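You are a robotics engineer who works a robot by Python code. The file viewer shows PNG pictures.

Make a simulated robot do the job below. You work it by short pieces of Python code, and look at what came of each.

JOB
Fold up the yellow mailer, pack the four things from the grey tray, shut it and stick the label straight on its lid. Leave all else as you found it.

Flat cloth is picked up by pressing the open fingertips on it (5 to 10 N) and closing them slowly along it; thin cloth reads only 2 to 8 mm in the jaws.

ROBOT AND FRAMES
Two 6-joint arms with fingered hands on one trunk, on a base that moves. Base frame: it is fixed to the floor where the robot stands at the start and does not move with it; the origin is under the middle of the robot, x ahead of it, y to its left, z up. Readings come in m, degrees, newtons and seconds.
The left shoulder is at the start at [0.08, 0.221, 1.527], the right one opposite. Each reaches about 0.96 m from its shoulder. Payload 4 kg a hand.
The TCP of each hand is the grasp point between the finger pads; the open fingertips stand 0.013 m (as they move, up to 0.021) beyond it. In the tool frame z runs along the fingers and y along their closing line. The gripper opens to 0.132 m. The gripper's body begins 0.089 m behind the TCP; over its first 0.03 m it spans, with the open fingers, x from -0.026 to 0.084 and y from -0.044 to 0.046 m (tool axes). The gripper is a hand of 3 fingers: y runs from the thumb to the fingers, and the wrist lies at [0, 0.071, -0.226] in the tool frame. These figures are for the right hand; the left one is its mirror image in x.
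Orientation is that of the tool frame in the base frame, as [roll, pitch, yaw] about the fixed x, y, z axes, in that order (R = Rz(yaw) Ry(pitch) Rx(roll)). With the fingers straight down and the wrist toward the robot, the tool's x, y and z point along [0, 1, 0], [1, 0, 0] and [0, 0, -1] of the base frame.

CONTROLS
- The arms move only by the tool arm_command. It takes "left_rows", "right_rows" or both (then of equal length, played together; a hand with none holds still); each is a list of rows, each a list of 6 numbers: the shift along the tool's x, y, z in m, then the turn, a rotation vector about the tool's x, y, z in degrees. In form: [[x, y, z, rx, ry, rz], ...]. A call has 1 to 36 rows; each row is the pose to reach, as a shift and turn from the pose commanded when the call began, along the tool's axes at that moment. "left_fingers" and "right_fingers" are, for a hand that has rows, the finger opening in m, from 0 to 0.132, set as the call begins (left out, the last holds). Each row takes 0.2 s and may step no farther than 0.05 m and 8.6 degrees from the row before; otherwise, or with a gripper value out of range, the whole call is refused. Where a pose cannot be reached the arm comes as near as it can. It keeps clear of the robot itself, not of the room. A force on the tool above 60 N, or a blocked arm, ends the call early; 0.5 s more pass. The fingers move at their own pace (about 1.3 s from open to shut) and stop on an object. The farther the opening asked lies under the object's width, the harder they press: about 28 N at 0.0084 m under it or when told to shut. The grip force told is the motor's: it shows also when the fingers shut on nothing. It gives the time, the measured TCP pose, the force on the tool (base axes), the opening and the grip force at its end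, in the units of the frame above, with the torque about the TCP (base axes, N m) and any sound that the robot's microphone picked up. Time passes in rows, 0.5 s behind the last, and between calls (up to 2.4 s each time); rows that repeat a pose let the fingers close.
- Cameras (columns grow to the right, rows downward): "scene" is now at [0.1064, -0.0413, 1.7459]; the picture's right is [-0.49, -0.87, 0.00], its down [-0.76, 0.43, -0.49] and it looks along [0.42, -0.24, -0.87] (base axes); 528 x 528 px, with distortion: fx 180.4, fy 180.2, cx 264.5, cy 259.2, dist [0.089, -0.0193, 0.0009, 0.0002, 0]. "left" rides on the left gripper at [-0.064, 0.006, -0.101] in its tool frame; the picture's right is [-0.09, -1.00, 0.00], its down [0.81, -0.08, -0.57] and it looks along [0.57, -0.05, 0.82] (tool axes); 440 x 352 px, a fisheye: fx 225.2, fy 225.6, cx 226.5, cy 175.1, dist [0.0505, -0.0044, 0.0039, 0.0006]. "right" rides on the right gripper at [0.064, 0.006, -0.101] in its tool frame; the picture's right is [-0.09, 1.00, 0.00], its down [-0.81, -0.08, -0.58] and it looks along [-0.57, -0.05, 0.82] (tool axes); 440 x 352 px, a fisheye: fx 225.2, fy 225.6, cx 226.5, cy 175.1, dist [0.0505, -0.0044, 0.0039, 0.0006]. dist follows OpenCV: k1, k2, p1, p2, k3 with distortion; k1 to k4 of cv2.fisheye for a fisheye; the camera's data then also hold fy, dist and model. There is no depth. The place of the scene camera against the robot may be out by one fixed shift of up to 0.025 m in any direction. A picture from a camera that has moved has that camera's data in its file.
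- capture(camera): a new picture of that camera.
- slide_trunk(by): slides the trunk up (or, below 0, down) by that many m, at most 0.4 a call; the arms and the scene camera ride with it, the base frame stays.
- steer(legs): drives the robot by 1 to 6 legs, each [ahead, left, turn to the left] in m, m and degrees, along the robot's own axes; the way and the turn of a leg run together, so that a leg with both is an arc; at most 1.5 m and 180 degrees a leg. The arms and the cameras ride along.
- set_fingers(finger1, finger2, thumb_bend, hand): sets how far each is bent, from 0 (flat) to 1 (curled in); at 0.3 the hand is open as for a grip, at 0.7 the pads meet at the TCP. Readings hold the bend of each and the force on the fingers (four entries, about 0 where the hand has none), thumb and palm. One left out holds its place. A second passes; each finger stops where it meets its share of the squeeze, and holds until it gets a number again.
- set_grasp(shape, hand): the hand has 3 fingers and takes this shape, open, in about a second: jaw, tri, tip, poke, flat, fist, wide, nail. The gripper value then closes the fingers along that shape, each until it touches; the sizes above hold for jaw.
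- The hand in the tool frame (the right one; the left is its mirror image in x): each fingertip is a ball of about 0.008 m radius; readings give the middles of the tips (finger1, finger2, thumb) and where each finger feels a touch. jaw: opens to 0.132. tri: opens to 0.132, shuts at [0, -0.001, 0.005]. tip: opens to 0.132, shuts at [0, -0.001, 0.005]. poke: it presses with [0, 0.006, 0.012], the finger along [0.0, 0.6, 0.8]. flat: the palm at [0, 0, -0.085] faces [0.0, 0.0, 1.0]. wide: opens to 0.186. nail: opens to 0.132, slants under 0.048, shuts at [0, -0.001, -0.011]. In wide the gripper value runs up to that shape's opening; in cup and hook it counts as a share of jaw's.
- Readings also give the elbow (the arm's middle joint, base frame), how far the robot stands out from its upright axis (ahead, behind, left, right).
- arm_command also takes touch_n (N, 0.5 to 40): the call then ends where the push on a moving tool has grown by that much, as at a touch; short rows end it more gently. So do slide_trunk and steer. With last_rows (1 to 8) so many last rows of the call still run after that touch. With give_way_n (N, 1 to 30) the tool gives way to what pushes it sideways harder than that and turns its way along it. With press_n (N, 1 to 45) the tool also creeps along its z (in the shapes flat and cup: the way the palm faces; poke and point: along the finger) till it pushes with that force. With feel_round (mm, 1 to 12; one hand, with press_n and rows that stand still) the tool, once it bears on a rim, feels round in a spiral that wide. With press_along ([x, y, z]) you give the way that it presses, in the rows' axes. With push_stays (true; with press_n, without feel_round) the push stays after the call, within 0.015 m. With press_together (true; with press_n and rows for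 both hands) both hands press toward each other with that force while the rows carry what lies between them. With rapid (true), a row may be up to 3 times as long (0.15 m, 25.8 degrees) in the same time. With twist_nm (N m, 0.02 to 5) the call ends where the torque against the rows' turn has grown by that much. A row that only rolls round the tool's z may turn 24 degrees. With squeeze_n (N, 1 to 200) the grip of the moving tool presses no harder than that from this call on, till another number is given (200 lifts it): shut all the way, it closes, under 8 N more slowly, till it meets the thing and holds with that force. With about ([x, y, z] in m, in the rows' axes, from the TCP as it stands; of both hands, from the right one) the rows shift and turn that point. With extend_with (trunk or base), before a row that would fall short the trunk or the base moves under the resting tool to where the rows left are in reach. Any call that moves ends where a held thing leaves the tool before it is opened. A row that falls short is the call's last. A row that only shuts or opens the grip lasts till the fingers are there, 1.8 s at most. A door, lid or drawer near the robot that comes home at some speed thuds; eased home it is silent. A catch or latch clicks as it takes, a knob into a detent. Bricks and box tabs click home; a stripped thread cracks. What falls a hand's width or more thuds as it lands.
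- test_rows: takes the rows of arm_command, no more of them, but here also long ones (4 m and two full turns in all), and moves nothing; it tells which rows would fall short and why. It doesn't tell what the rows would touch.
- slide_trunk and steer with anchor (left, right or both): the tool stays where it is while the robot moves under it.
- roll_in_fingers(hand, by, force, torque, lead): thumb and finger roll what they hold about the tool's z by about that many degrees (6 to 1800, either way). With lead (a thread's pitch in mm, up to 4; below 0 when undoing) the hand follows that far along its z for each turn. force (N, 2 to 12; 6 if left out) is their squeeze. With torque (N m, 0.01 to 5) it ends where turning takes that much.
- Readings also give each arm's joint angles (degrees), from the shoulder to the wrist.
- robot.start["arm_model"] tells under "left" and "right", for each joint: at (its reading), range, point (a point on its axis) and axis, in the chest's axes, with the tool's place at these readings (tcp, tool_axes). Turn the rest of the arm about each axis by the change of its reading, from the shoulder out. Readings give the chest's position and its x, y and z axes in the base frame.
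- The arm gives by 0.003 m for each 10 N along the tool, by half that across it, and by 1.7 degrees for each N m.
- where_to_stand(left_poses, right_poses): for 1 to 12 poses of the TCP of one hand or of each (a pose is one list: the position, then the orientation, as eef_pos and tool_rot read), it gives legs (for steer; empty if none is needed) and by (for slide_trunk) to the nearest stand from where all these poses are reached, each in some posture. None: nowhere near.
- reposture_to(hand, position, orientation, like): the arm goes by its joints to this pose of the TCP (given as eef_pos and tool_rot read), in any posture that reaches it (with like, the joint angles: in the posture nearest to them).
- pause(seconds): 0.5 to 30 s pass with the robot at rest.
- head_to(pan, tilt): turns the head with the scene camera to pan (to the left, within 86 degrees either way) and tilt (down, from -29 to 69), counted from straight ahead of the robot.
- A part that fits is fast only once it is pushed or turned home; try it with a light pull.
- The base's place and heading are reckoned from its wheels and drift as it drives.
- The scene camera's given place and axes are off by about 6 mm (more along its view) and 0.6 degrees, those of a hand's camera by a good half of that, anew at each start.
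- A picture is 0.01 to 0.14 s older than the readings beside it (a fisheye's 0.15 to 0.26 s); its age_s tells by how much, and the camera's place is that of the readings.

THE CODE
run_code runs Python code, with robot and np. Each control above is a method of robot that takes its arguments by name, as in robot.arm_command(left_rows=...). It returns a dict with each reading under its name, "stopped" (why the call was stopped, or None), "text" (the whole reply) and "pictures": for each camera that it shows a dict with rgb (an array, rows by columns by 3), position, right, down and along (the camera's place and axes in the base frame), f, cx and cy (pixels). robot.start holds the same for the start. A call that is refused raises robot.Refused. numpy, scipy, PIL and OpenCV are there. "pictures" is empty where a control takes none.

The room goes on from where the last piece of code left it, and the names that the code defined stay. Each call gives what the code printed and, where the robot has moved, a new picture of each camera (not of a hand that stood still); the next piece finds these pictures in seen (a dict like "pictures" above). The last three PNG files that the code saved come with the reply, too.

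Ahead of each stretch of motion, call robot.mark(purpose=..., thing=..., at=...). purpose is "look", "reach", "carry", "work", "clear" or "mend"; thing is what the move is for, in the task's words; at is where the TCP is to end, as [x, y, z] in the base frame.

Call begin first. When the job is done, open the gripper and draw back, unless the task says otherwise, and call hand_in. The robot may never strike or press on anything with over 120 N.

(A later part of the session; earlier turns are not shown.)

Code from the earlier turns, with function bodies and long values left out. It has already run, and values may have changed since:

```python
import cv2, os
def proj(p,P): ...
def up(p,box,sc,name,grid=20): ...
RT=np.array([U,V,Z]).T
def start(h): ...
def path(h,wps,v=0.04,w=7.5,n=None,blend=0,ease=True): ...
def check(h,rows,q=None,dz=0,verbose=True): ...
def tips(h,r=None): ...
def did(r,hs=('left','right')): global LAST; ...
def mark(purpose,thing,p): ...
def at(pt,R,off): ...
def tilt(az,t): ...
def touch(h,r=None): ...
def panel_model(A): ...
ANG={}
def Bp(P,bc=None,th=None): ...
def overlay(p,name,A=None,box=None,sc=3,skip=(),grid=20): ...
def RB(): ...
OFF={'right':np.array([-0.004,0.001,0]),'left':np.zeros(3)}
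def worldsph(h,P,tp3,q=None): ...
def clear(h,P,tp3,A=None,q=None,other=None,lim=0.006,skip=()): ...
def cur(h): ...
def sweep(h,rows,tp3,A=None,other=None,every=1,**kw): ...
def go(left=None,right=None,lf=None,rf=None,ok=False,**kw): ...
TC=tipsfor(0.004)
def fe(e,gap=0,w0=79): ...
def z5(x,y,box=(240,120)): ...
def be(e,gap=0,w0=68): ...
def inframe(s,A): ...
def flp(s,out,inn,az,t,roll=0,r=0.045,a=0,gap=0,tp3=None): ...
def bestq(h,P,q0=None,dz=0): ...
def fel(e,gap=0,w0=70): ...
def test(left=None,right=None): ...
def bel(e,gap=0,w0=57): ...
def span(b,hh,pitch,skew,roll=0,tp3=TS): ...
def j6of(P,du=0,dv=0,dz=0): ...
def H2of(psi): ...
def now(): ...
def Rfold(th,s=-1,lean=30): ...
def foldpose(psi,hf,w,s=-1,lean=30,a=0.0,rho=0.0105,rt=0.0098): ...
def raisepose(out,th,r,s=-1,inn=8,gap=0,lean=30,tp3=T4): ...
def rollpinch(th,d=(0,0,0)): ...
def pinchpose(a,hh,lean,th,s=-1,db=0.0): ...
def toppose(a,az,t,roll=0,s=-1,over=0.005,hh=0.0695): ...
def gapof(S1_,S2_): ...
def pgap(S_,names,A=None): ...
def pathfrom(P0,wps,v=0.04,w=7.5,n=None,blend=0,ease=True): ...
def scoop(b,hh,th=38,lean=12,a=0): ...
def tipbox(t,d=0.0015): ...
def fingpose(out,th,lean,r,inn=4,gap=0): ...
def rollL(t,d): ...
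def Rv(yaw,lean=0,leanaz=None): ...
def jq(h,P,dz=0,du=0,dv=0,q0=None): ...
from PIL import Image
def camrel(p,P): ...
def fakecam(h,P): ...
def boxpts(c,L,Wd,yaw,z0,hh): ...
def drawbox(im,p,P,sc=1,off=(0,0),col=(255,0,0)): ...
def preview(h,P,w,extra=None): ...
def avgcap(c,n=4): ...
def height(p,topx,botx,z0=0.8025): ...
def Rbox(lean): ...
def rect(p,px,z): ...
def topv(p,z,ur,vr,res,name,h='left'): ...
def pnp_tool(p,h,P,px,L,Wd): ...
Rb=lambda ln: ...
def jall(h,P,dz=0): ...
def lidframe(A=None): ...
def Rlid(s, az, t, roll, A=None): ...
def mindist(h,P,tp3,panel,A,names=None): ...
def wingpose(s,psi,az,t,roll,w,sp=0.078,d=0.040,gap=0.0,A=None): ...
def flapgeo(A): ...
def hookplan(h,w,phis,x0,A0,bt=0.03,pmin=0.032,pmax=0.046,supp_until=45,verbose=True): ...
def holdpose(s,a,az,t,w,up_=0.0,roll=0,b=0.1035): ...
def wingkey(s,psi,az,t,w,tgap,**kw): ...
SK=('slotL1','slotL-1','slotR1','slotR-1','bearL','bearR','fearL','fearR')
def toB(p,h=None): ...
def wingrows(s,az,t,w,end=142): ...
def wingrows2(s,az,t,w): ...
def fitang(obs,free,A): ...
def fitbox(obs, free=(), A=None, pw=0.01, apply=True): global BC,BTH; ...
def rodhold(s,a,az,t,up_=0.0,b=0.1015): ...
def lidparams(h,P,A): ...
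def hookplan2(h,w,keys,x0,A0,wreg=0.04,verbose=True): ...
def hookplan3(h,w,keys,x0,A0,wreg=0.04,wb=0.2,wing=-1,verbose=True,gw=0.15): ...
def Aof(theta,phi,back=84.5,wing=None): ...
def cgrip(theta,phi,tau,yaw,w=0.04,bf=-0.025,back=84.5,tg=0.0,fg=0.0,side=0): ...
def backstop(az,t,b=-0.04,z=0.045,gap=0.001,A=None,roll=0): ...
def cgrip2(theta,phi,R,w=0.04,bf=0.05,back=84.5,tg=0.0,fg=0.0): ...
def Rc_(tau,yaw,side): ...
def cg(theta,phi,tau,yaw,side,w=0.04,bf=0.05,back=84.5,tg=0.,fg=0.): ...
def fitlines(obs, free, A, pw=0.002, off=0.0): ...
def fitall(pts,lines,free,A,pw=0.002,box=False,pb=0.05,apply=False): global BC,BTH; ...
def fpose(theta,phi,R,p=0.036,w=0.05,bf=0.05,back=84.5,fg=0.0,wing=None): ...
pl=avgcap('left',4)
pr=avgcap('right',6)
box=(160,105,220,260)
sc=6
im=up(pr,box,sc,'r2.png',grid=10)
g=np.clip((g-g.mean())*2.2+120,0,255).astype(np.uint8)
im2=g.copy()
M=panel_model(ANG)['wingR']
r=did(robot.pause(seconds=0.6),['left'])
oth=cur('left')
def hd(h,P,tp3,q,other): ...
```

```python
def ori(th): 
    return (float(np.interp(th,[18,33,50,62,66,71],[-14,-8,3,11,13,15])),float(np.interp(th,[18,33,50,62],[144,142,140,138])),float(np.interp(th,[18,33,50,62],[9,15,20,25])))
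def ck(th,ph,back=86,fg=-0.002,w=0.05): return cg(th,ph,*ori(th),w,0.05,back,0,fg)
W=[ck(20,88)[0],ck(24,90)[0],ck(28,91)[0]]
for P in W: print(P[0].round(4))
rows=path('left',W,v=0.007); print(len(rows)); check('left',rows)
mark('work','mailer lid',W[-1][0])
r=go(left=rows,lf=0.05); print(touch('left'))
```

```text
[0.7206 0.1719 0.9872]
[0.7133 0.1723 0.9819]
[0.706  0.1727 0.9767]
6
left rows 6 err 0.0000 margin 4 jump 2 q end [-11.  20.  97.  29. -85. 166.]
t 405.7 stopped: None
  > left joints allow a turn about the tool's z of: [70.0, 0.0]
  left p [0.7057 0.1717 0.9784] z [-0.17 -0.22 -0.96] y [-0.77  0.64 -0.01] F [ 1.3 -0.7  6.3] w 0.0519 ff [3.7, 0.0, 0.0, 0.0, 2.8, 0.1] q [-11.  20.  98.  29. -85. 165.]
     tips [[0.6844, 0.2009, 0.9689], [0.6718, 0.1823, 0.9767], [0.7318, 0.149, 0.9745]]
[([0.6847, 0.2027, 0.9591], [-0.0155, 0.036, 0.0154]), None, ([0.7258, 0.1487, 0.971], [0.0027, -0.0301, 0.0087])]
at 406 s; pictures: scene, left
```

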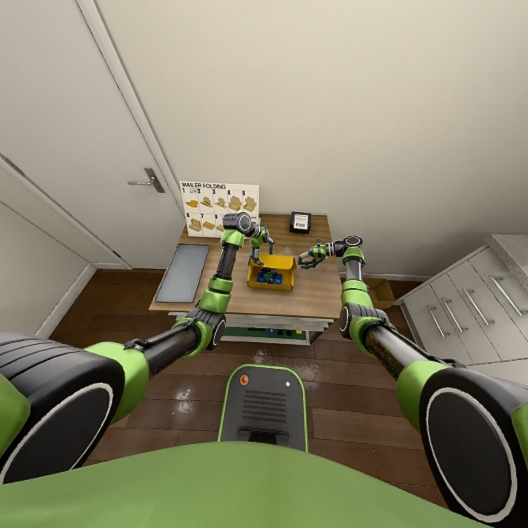

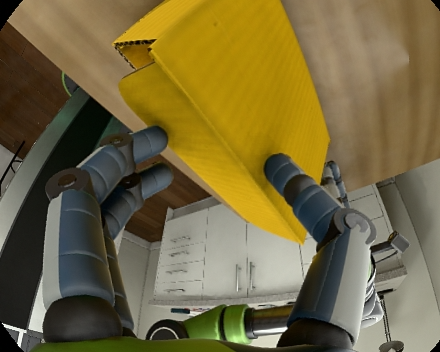

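```python
pl=avgcap('left',4); pr=avgcap('right',6)
A=Aof(31,90,87,wing=84)
overlay(pr,'r.png',A,sc=2.5,skip=SK)
up(pr,(120,60,260,200),7,'r2.png')
overlay(pl,'l.png',A,sc=2.5,skip=SK)
```

```text
at 406 s; pictures: r.png, r2.png, l.png
```

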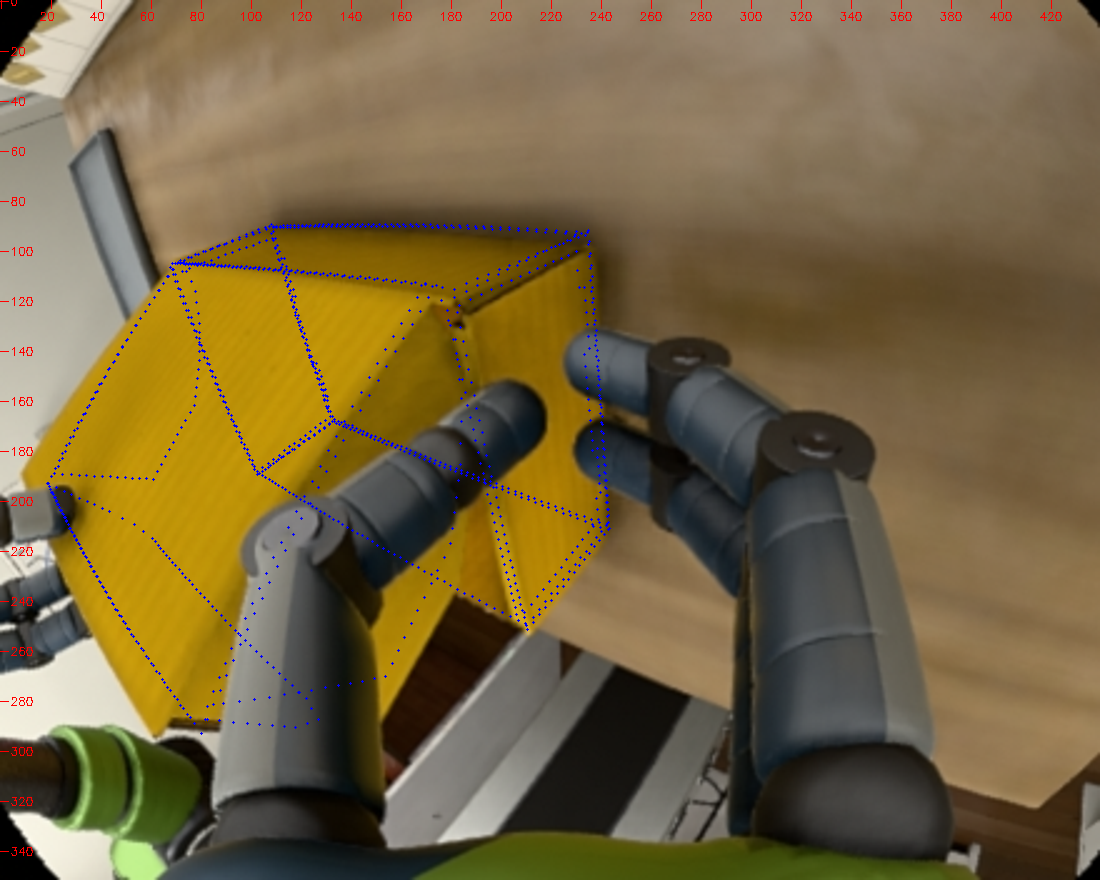

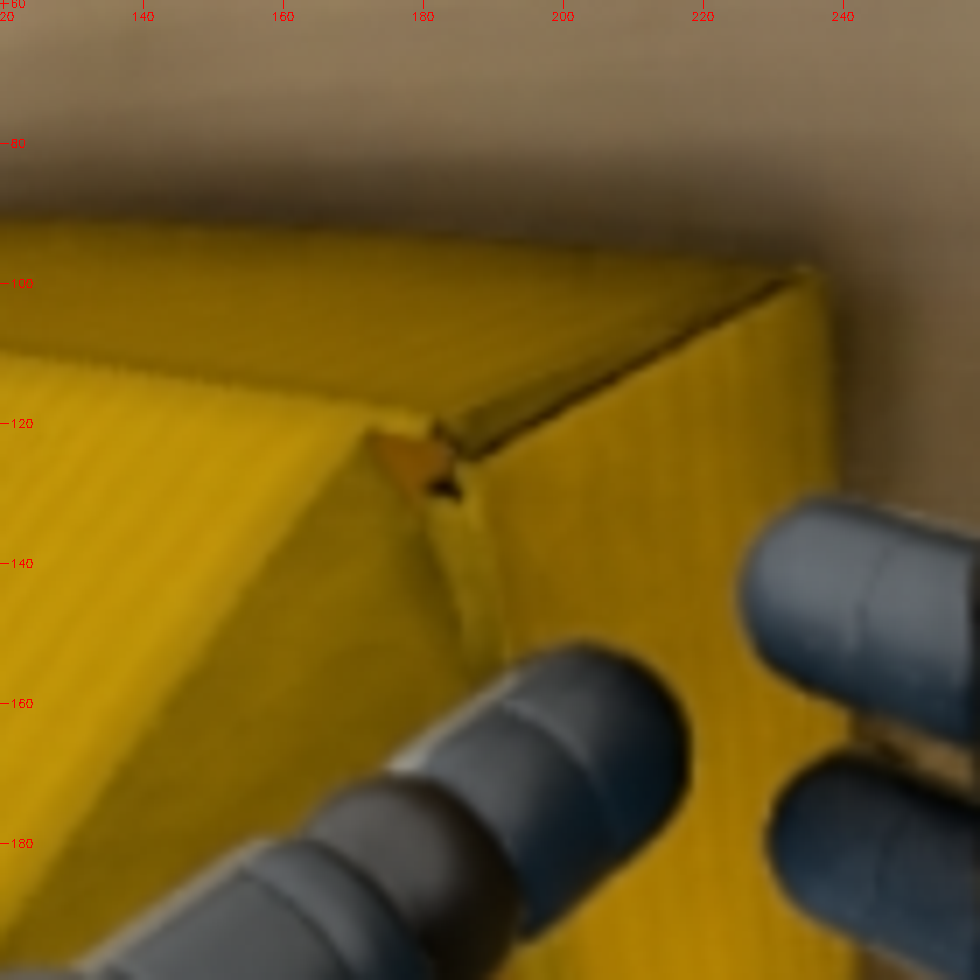

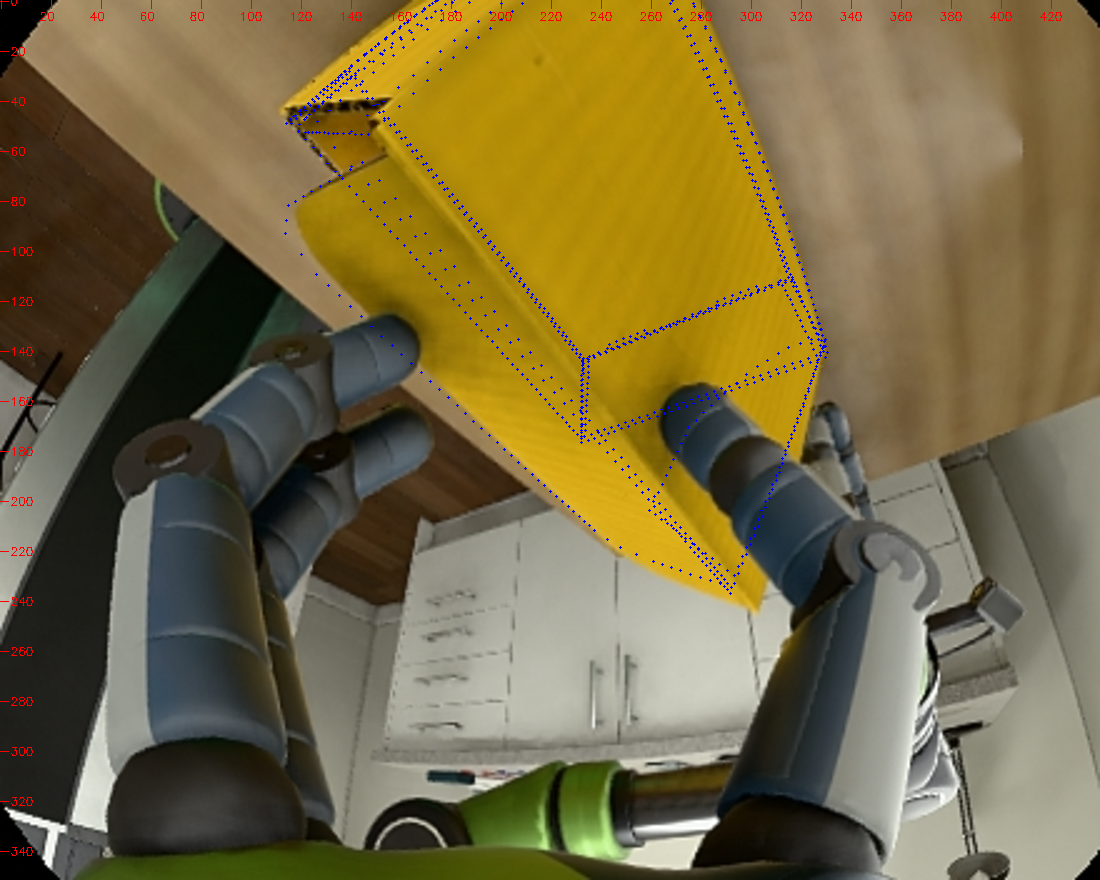

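```python
up(pr,(0,80,250,310),4.4,'r.png')
up(pl,(100,0,340,260),4,'l.png')
```

```text
at 406 s; pictures: r.png, l.png
```

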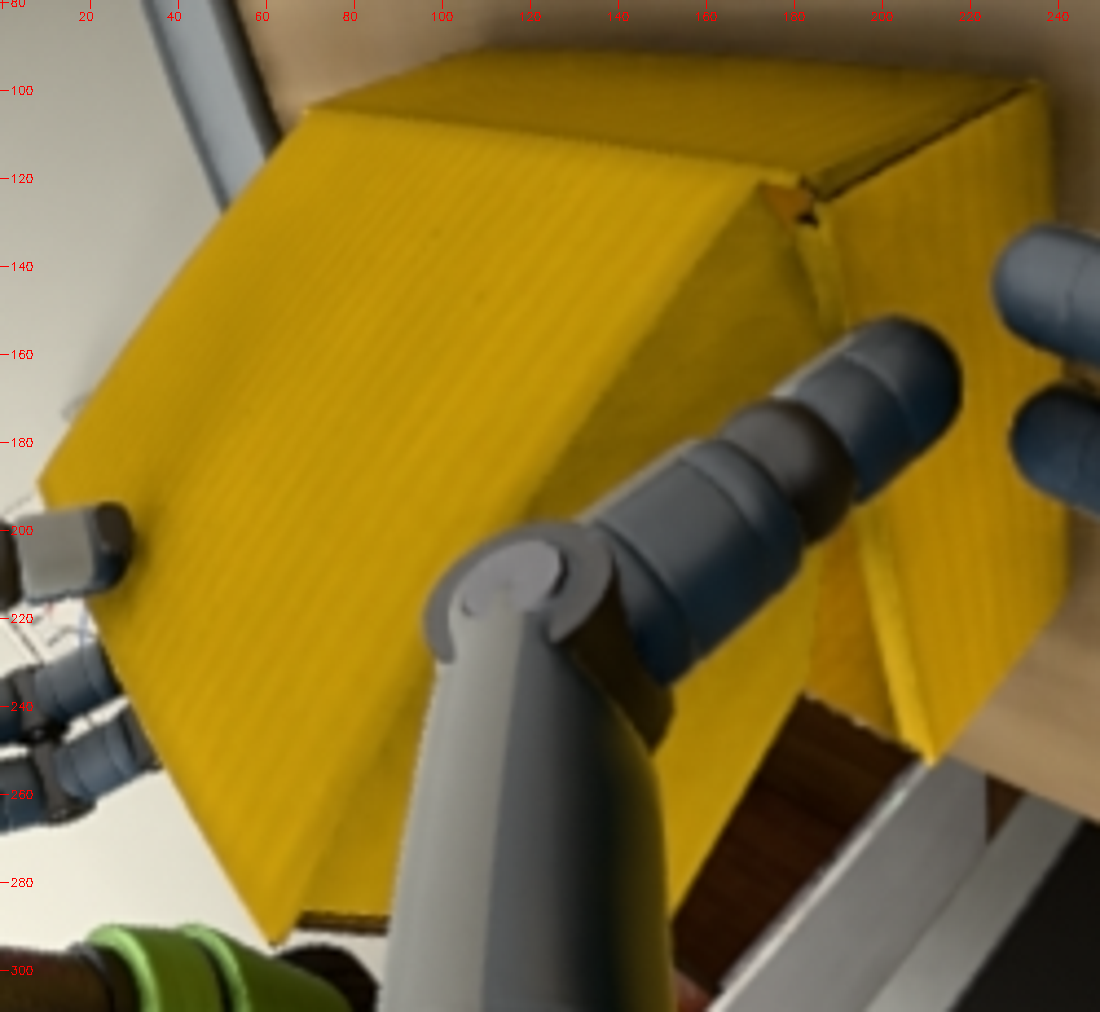

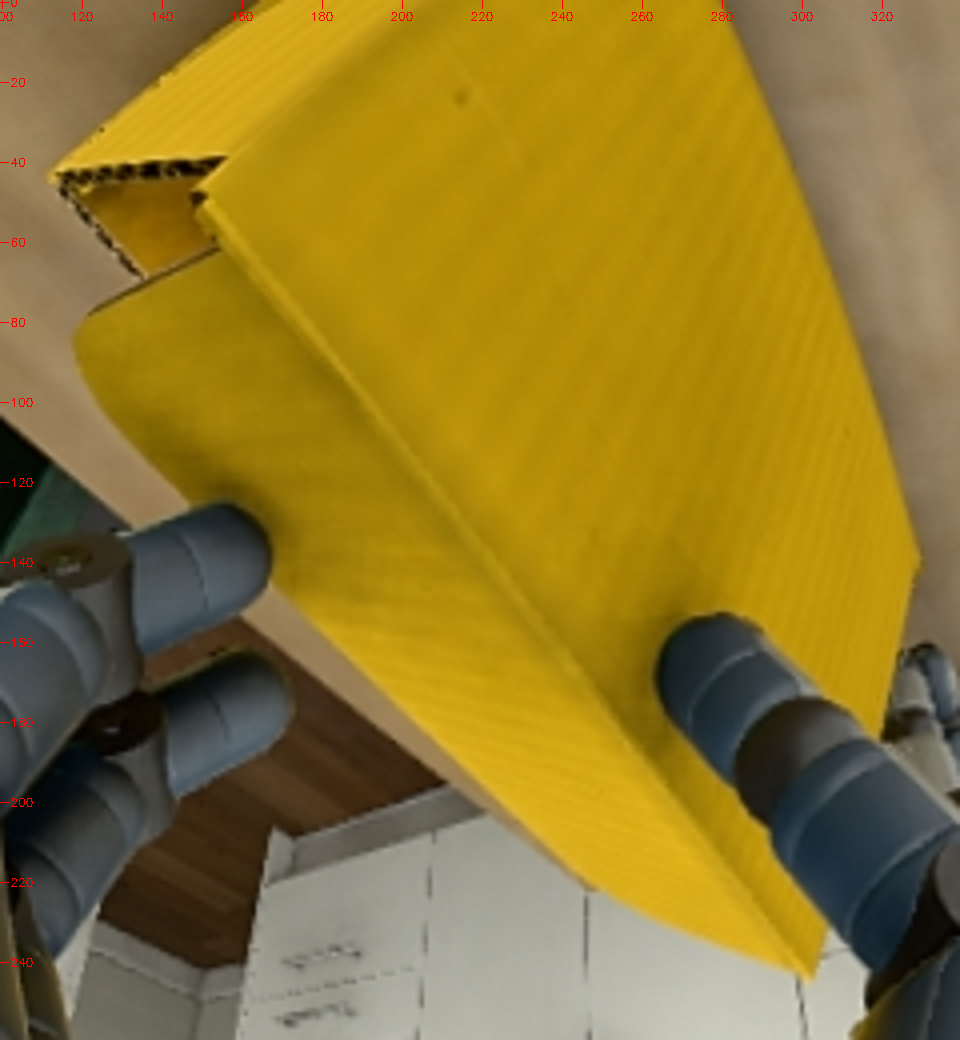

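```python
pts=[(pr,'right','outR',2,(211.5,253)),(pr,'right','back',2,(182,119.5)),(pr,'right','back',3,(68.5,104.5)),(pr,'right',None,[0.068,-0.107,-0.002],(235.5,97.5)),
     (pr,'right','lid',2,(61.5,294.5)),(pr,'right','lid',3,(8,189)),(pl,'left','lid',3,(148.5,49)),(pl,'left','lid',2,(302.5,244.5)),(pl,'left','wingL',6,(111.5,44)),(pl,'left','back',2,(329.5,139))]
lines=[(pl,'left','flap',(4,5),[(145,122),(180,158),(220,199)]),(pr,'right','wingR',(5,6),[(176,248),(165,266),(153,287)]),(pr,'right','wingR',(6,7),[(75,289),(86,289.5)])]
A1=fitall(pts,lines,['back','lid','flap','wingL','wingR'],Aof(25,90,88),box=True,apply=True)
ANG.update(A1)
H,es,ef,eb=lidframe(A1); K,dv,nv=flapgeo(A1)
print('K',K.round(4),'tips (p,n,b)',((tips('left')-K-OFF['left'])@np.array([dv,nv,eb]).T).round(4))
print('tips (es,ef)',((tips('left')-K-OFF['left'])@np.array([es,ef]).T).round(4))
overlay(pl,'l.png',A1,sc=2.5,skip=SK); overlay(pr,'r.png',A1,sc=2.5,skip=SK)
r=did(robot.pause(seconds=0.6),['left']); print([l for l in r['text'].split('\n') if 'mean force' in l.lower()])
```

```text
{'back': 86.8, 'lid': 27.4, 'flap': 94.5, 'wingL': 75.6, 'wingR': 66.9} theta 24.2 box [-2.71  0.11 -0.69] res [-2.1, 1.5, -0.3, 2.1, -0.3, 1.7, 1.4, -0.9, -0.4, 0.2, -0.2, 0.1, 0.5, 0.9, 0.1, -1.5, 0.7, -0.5, -1.4, 3.8, 1.8, 0.0, -2.5, 0.0, 0.6, 0.6, -3.9, -3.2]
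K [0.7207 0.1401 0.9804] tips (p,n,b) [[ 0.0415  0.0079  0.0582]
 [ 0.0478  0.0202  0.0388]
 [-0.0056 -0.0116  0.0095]]
tips (es,ef) [[ 0.0046  0.042 ]
 [ 0.0163  0.0493]
 [-0.0111 -0.0065]]
t 406.3 stopped: None
  left p [0.7056 0.1718 0.9783] z [-0.18 -0.22 -0.96] y [-0.77  0.63 -0.  ] F [1.2 0.4 5. ] w 0.0518 ff [3.6, 0.0, 0.0, 0.1, 3.2, 0.1] q [-11.  20.  98.  29. -85. 166.]
     tips [[0.6842, 0.2009, 0.9689], [0.6716, 0.1822, 0.9766], [0.7317, 0.1491, 0.9743]]
['left_mean force: [1.05, -0.65, 5.88]', 'right_mean force: [-0.04, 0.11, -0.02]']
at 406 s; pictures: scene, l.png, r.png
```

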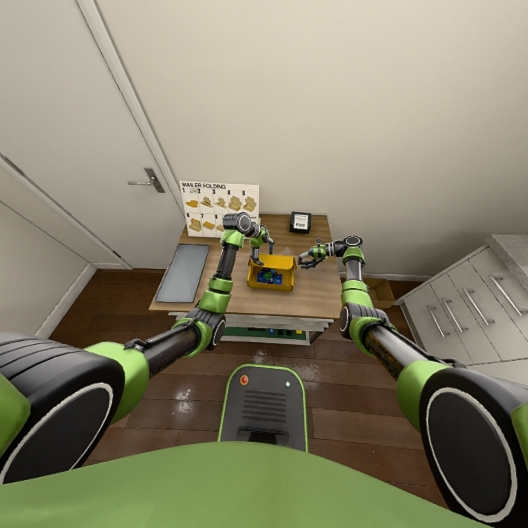

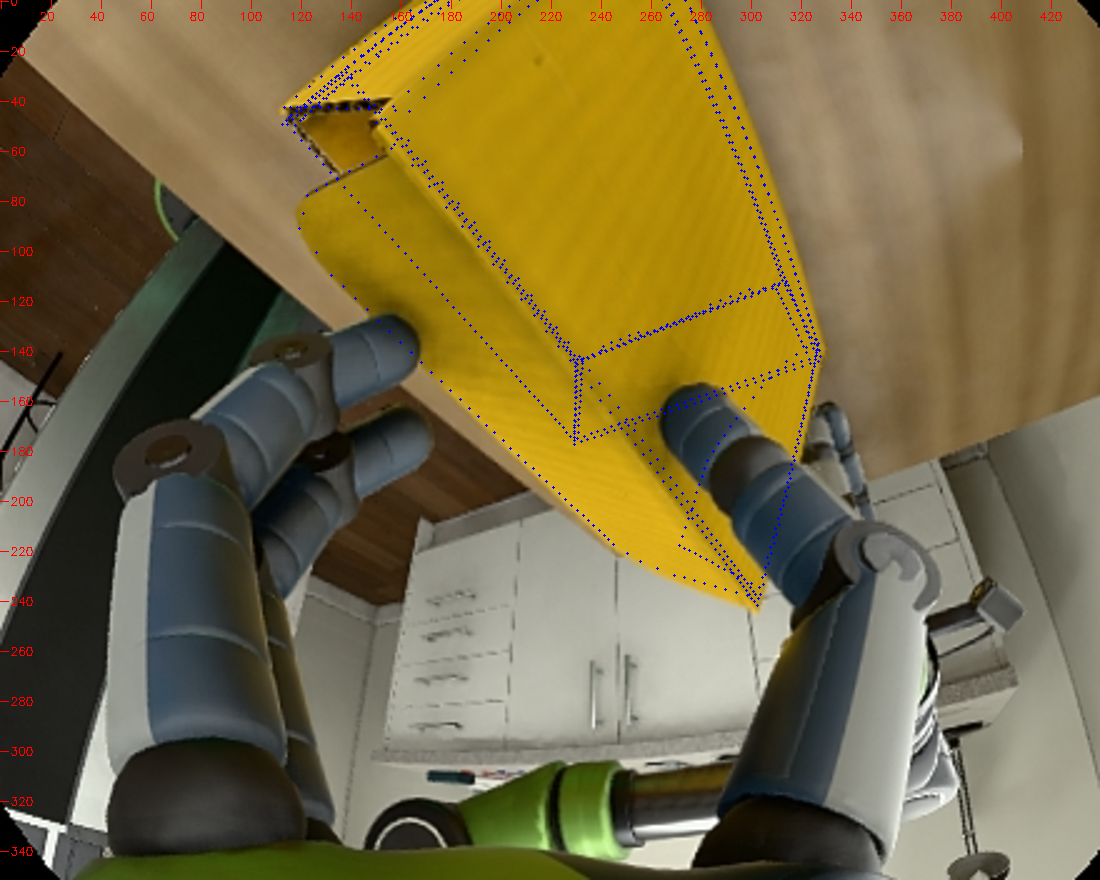

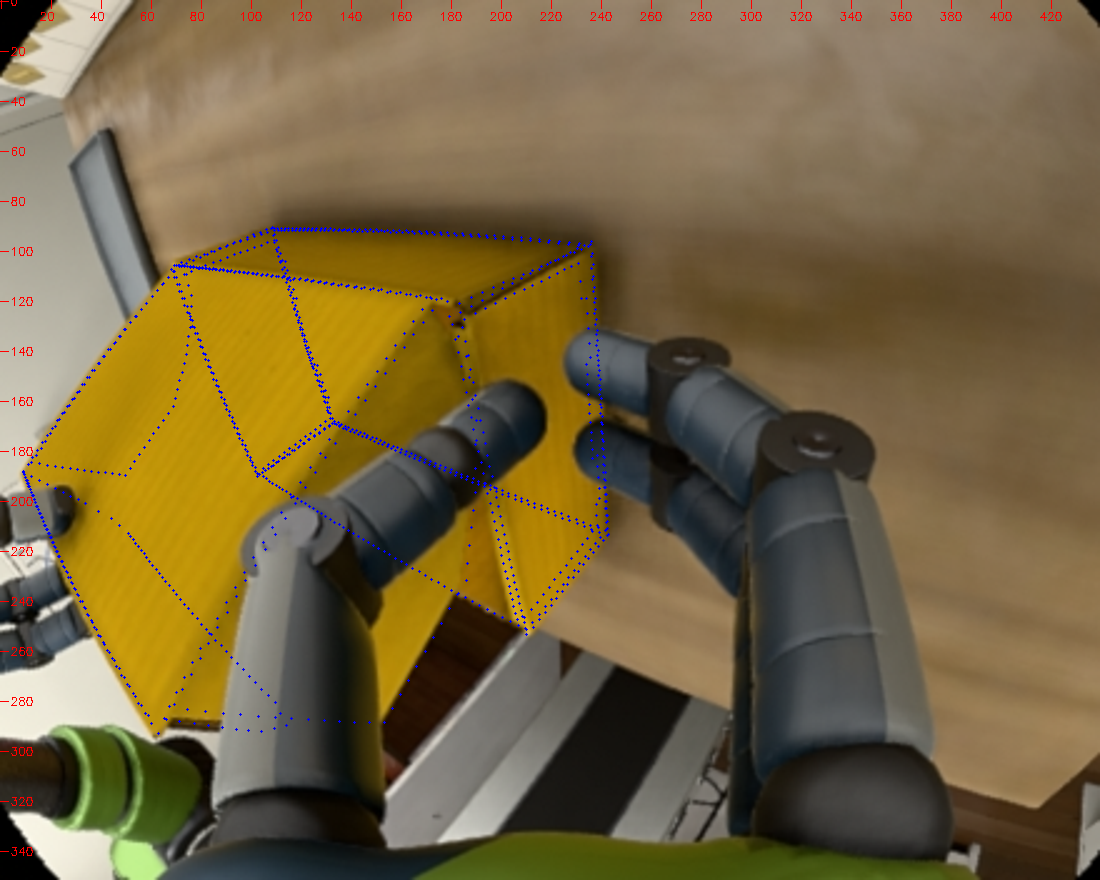

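```python
def wingR_pose(theta,wing,R,s=0.068,w=0.04,gap=0.0,back=86.5):
    A=Aof(theta,92,back); A['wingR']=wing; H,es,ef,eb=lidframe(A); a=np.radians(wing)
    dw=-eb*np.cos(a)+ef*np.sin(a); nw=-eb*np.sin(a)-ef*np.cos(a)
    c=H-0.096*eb+s*es+w*dw+nw*(0.00125+0.0083+gap)+OFF['right']
    return at(c,R,TC[2]),A
Rw=RB()@tilt(90,48)
for th,wg,gap in ((21,68,0.008),(21,72,0),(21,87,0),(27,87,0),(33,87,0),(33,85,0.012)):
    P,A=wingR_pose(th,wg,Rw,gap=gap); q=jq('right',P); print(th,wg,P[0].round(4),q,clear('right',P,TC,A,q,other=cur('left'),skip=SK,lim=0.008))
for th in (22,23,24,28,32,36): 
    P,A,d=ck(th,92,86.5); print(th,P[0].round(4),np.round(d['p'],3),round(d['q'],3))
print(start('left')[0], TC)
```

```text
21 68 [0.7112 0.003  0.9128] [  15.   22.   64.   87. -102.   85.] {}
21 72 [0.7076 0.0131 0.9112] [  14.   21.   65.   87. -101.   86.] {'thm-wingR': 2, 'tht-wingR': 2}
21 87 [0.7042 0.0231 0.9096] [  13.   20.   67.   87. -100.   86.] {'thm-wingR': 2, 'tht-wingR': 2}
27 87 [0.6994 0.0235 0.903 ] [  13.   19.   67.   87. -101.   85.] {'thm-wingR': 2, 'tht-wingR': 2}
33 87 [0.6953 0.0237 0.8958] [  13.   19.   66.   87. -101.   84.] {'thm-wingR': 2, 'tht-wingR': 2}
33 85 [0.6956 0.0104 0.8966] [  14.   19.   65.   87. -102.   84.] {}
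22 [0.7147 0.172  0.983 ] [0.043 0.034] 0.011
23 [0.7128 0.1722 0.9819] [0.043 0.034] 0.012
24 [0.7109 0.1723 0.9808] [0.043 0.034] 0.012
28 [0.7034 0.1728 0.9762] [0.042 0.034] 0.012
32 [0.6963 0.1733 0.971 ] [0.041 0.033] 0.012
36 [0.6894 0.1738 0.9654] [0.04  0.033] 0.013
[0.7053 0.1716 0.9768] [[ 0.012   0.0103  0.005 ]
 [-0.012   0.0103  0.005 ]
 [ 0.     -0.0108  0.004 ]]
at 406 s; pictures: none, as the robot has not moved
```

```python
Pa,_=wingR_pose(22,67,Rw,gap=0.010); Pb,_=wingR_pose(21.5,70,Rw); Pc,_=wingR_pose(21.5,87,Rw)
r1=path('right',[Pa],v=0.018,w=5); r2=pathfrom(Pa,[Pb,Pc],v=0.005,ease=False)
rr=r1[:-1]+[Pa]+r2
sweep('right',rr[:len(r1)],TC,ANG,other=cur('left'),skip=SK,lim=0.006)
PL=ck(23,92,86.5)[0]
ll=path('left',[PL],n=4); print(len(r1),len(r2))
mark('work','right wing of the lid',Pc[0])
r=go(left=ll,right=rr); print(touch('left'),touch('right'))
```

```text
right rows 4 err 0.0000 margin 12 jump 5 q end [  15.   22.   64.   87. -103.   85.]
4 5
t 408.8 stopped: None
  > left joints allow a turn about the tool's z of: [70.0, 0.0]
  > right joints allow a turn about the tool's z of: [80.0, -20.0]
  left p [0.7143 0.172  0.9823] z [-0.22 -0.18 -0.96] y [-0.77  0.64  0.06] F [-1.  -0.7  4.4] w 0.0495 ff [3.8, 0.0, 0.1, 0.0, 1.2, 0.1] q [-12.  23.  95.  27. -88. 166.]
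     tips [[0.6958, 0.2006, 0.9758], [0.6804, 0.1827, 0.9824], [0.7395, 0.149, 0.9763]]
  right p [0.7033 0.0244 0.9107] z [ 0.05  0.74 -0.67] y [-0.05 -0.67 -0.74] F [-0.7 -1.1  0.9] w 0.0039 ff [0.1, 0.0, 0.0, 0.0, 0.7, 0.0] q [  12.   19.   67.   87. -100.   86.]
     tips [[0.7154, 0.0212, 0.8993], [0.6902, 0.0223, 0.9001], [0.7036, 0.0353, 0.9163]]
[([0.6957, 0.2018, 0.9652], [-0.0157, 0.0324, 0.0152]), None, ([0.7326, 0.1503, 0.9739], [0.0029, -0.0283, 0.0079])] [None, None, ([0.705, 0.0444, 0.9159], [0.0002, -0.0173, 0.0114])]
at 409 s; pictures: scene, right, left
```

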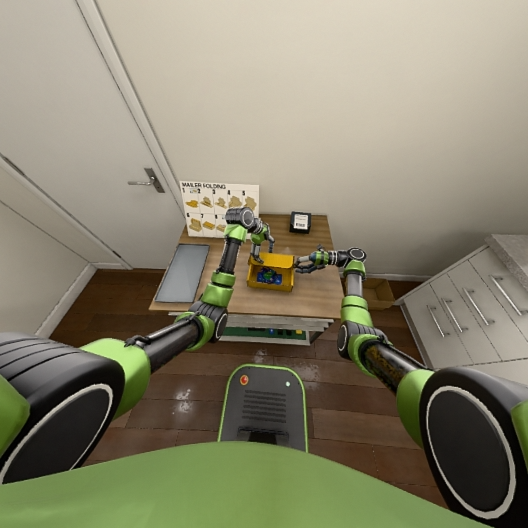

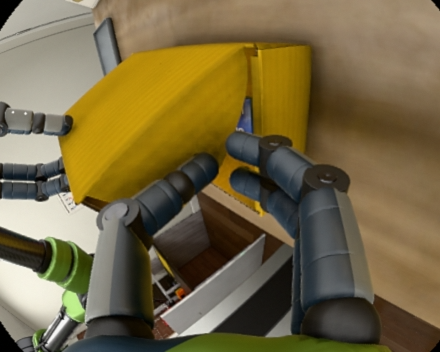

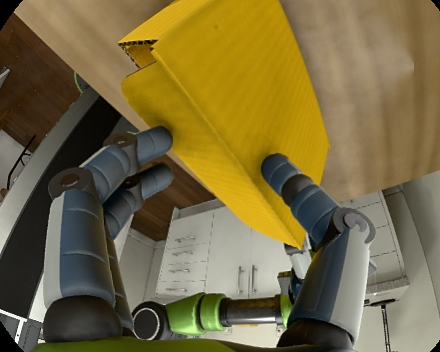

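```python
pl=avgcap('left',4); pr=avgcap('right',6)
A=dict(Aof(21.5,92,86.5),wingL=73,wingR=86)
overlay(pr,'r.png',A,sc=2.5,skip=SK)
up(pr,(100,0,280,160),6,'r2.png')
overlay(pl,'l.png',A,sc=2.5,skip=SK)
```

```text
at 409 s; pictures: r.png, r2.png, l.png
```

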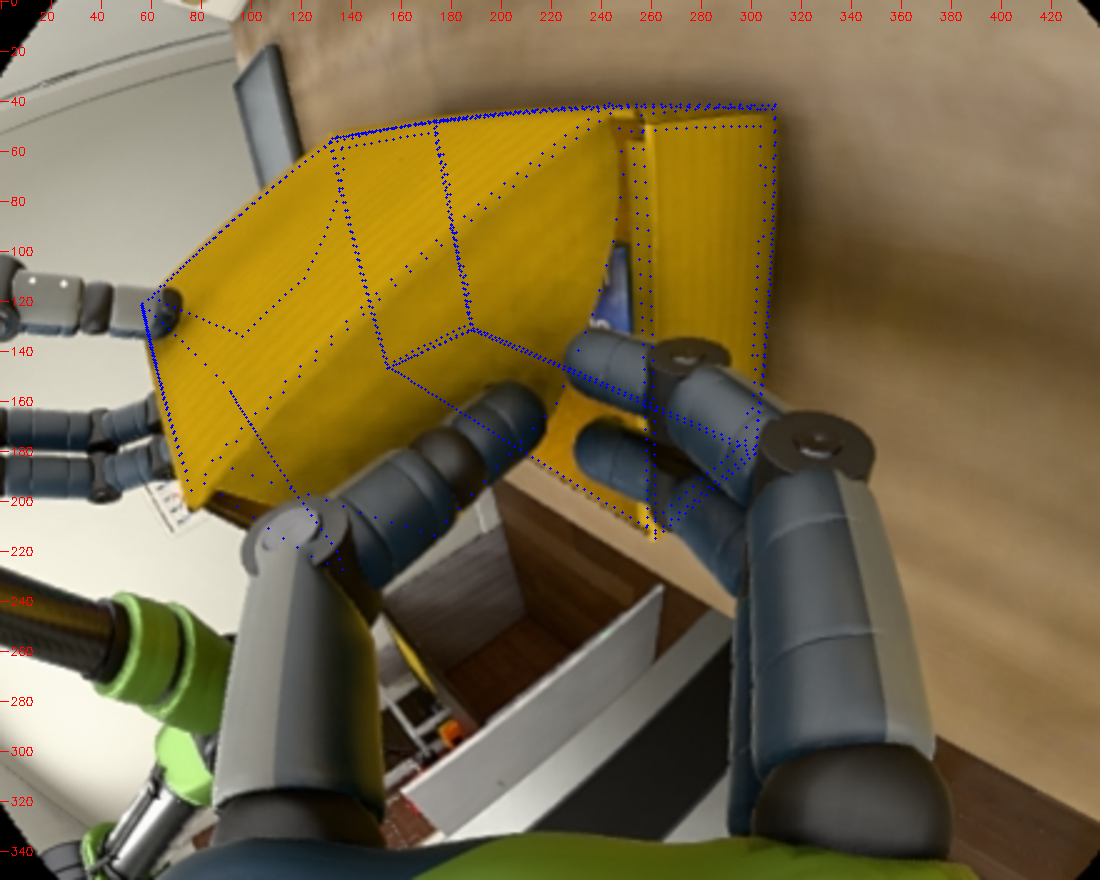

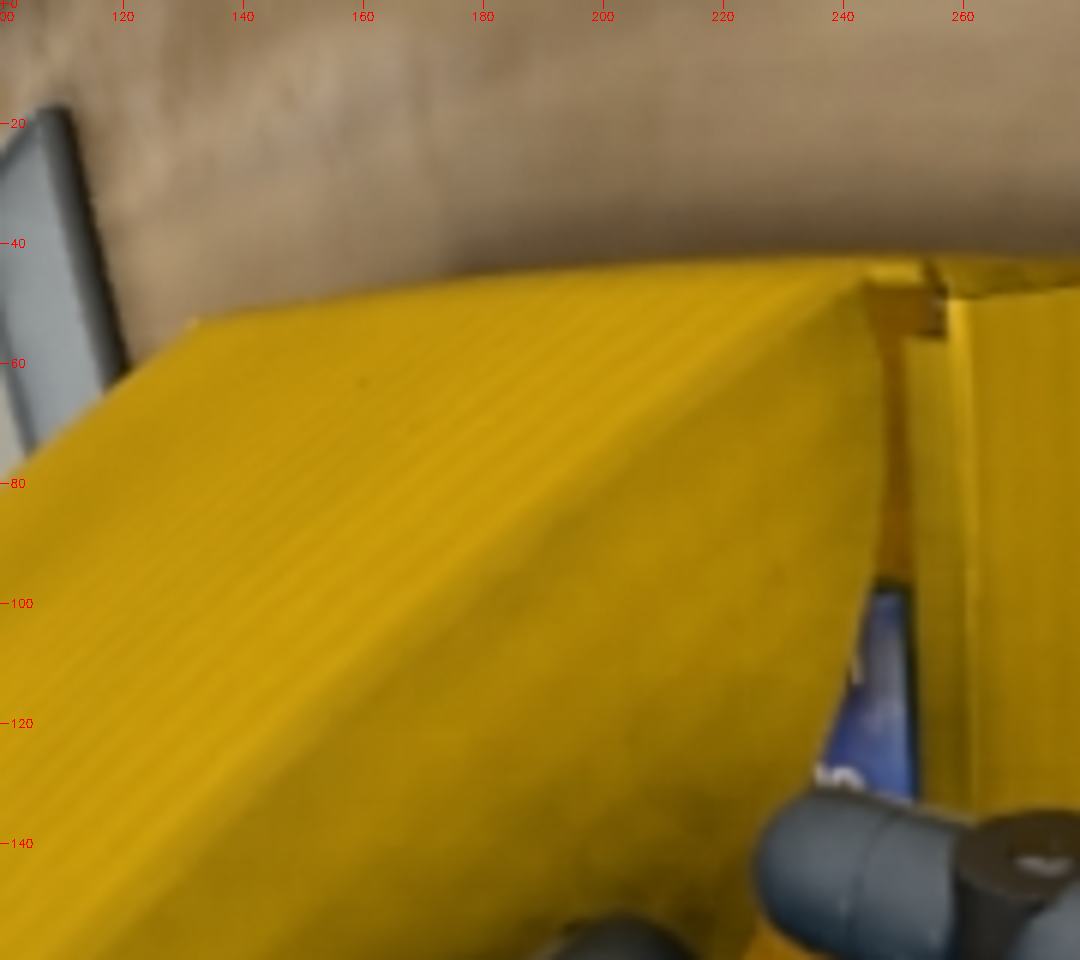

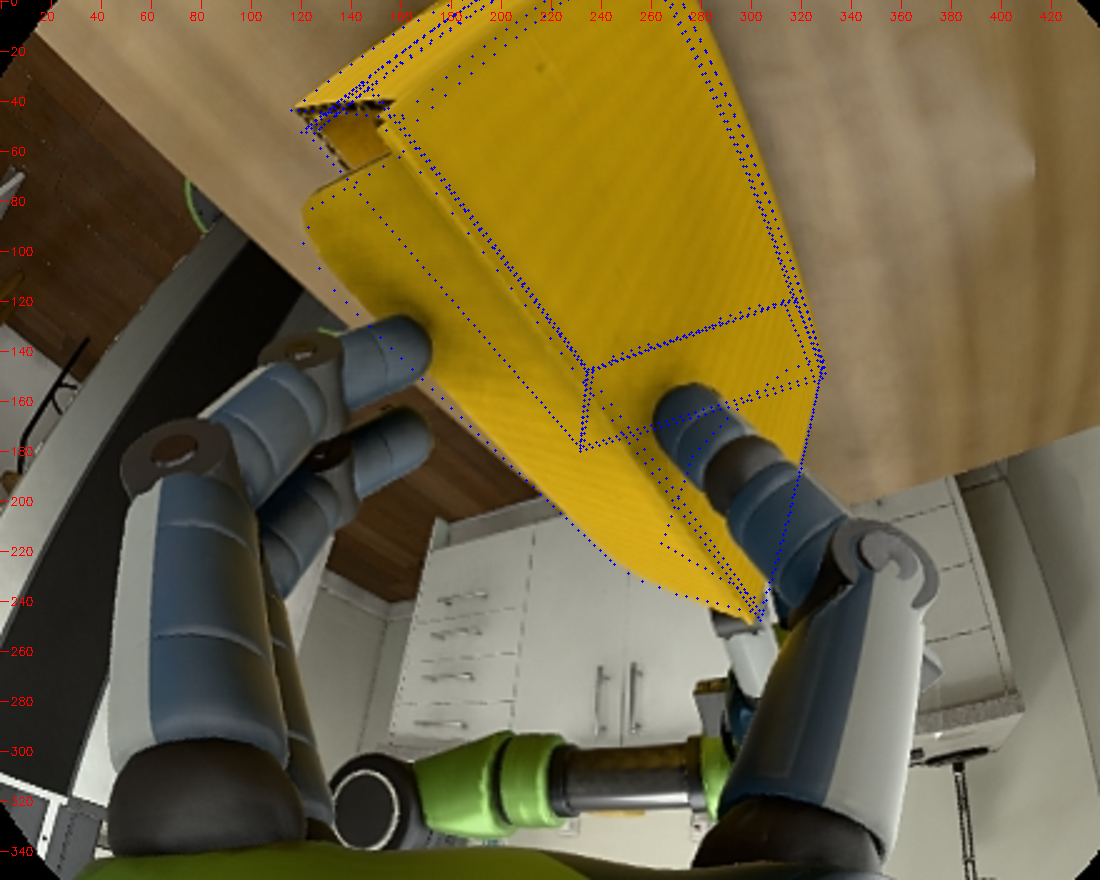

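```python
ths=[24,26,28,30,32,33.5,34]
ll=[ck(t,92,86.5)[0] for t in ths]; rr=[wingR_pose(t-1.3,87,Rw)[0] for t in ths]
mark('work','mailer lid',ll[-1][0])
r=go(left=ll,right=rr); print(touch('left'),touch('right'))
```

```text
t 411.0 stopped: None
  > left joints allow a turn about the tool's z of: [70.0, -10.0]
  > right joints allow a turn about the tool's z of: [80.0, -20.0]
  left p [0.6924 0.1747 0.9694] z [-0.15 -0.25 -0.96] y [-0.76  0.65 -0.06] F [ 0.1 -1.7  4.2] w 0.05 ff [3.3, 0.0, 0.0, 0.1, 1.7, 0.1] q [-10.  16. 101.  32. -83. 163.]
     tips [[0.6729, 0.2043, 0.9599], [0.6587, 0.1858, 0.9661], [0.717, 0.1519, 0.9673]]
  right p [0.697  0.0238 0.8946] z [ 0.06  0.74 -0.67] y [-0.05 -0.67 -0.74] F [ 0.  -0.1 -0.2] w 0.0038 ff [0.0, 0.0, 0.0, 0.1, 0.5, 0.0] q [  13.   18.   66.   87. -100.   84.]
     tips [[0.7091, 0.0206, 0.8833], [0.6839, 0.0217, 0.8839], [0.6972, 0.0347, 0.9002]]
[([0.6733, 0.205, 0.9493], [-0.0153, 0.0353, 0.0143]), None, ([0.71, 0.1526, 0.9628], [0.0028, -0.0273, 0.0094])] [None, None, ([0.6978, 0.0428, 0.8997], [-0.0005, -0.0165, 0.0107])]
at 411 s; pictures: scene, right, left
```

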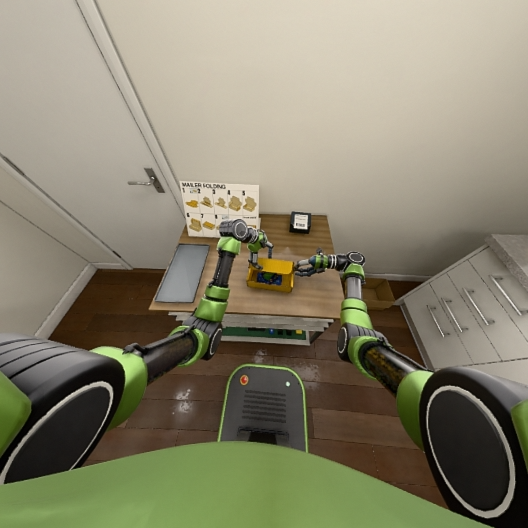

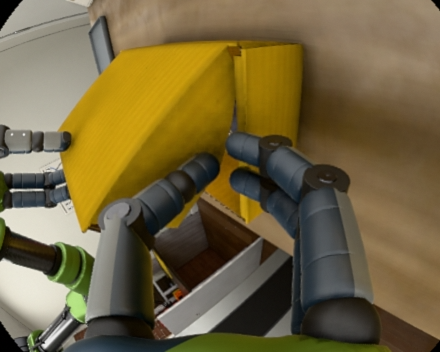

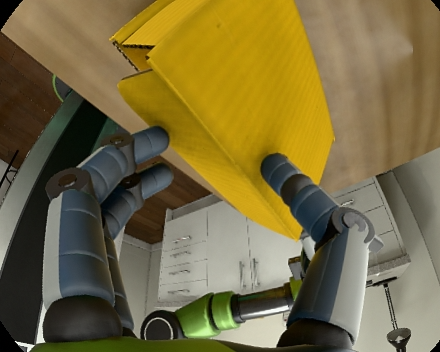

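```python
pl=avgcap('left',4); pr=avgcap('right',6)
A=dict(Aof(32,92,86.5),wingL=82,wingR=86)
overlay(pr,'r.png',A,sc=2.5,skip=SK)
overlay(pl,'l.png',A,sc=2.5,skip=SK)
ps=avgcap('scene',4); up(ps,(230,225,330,305),10,'s.png')
```

```text
at 411 s; pictures: r.png, l.png, s.png
```

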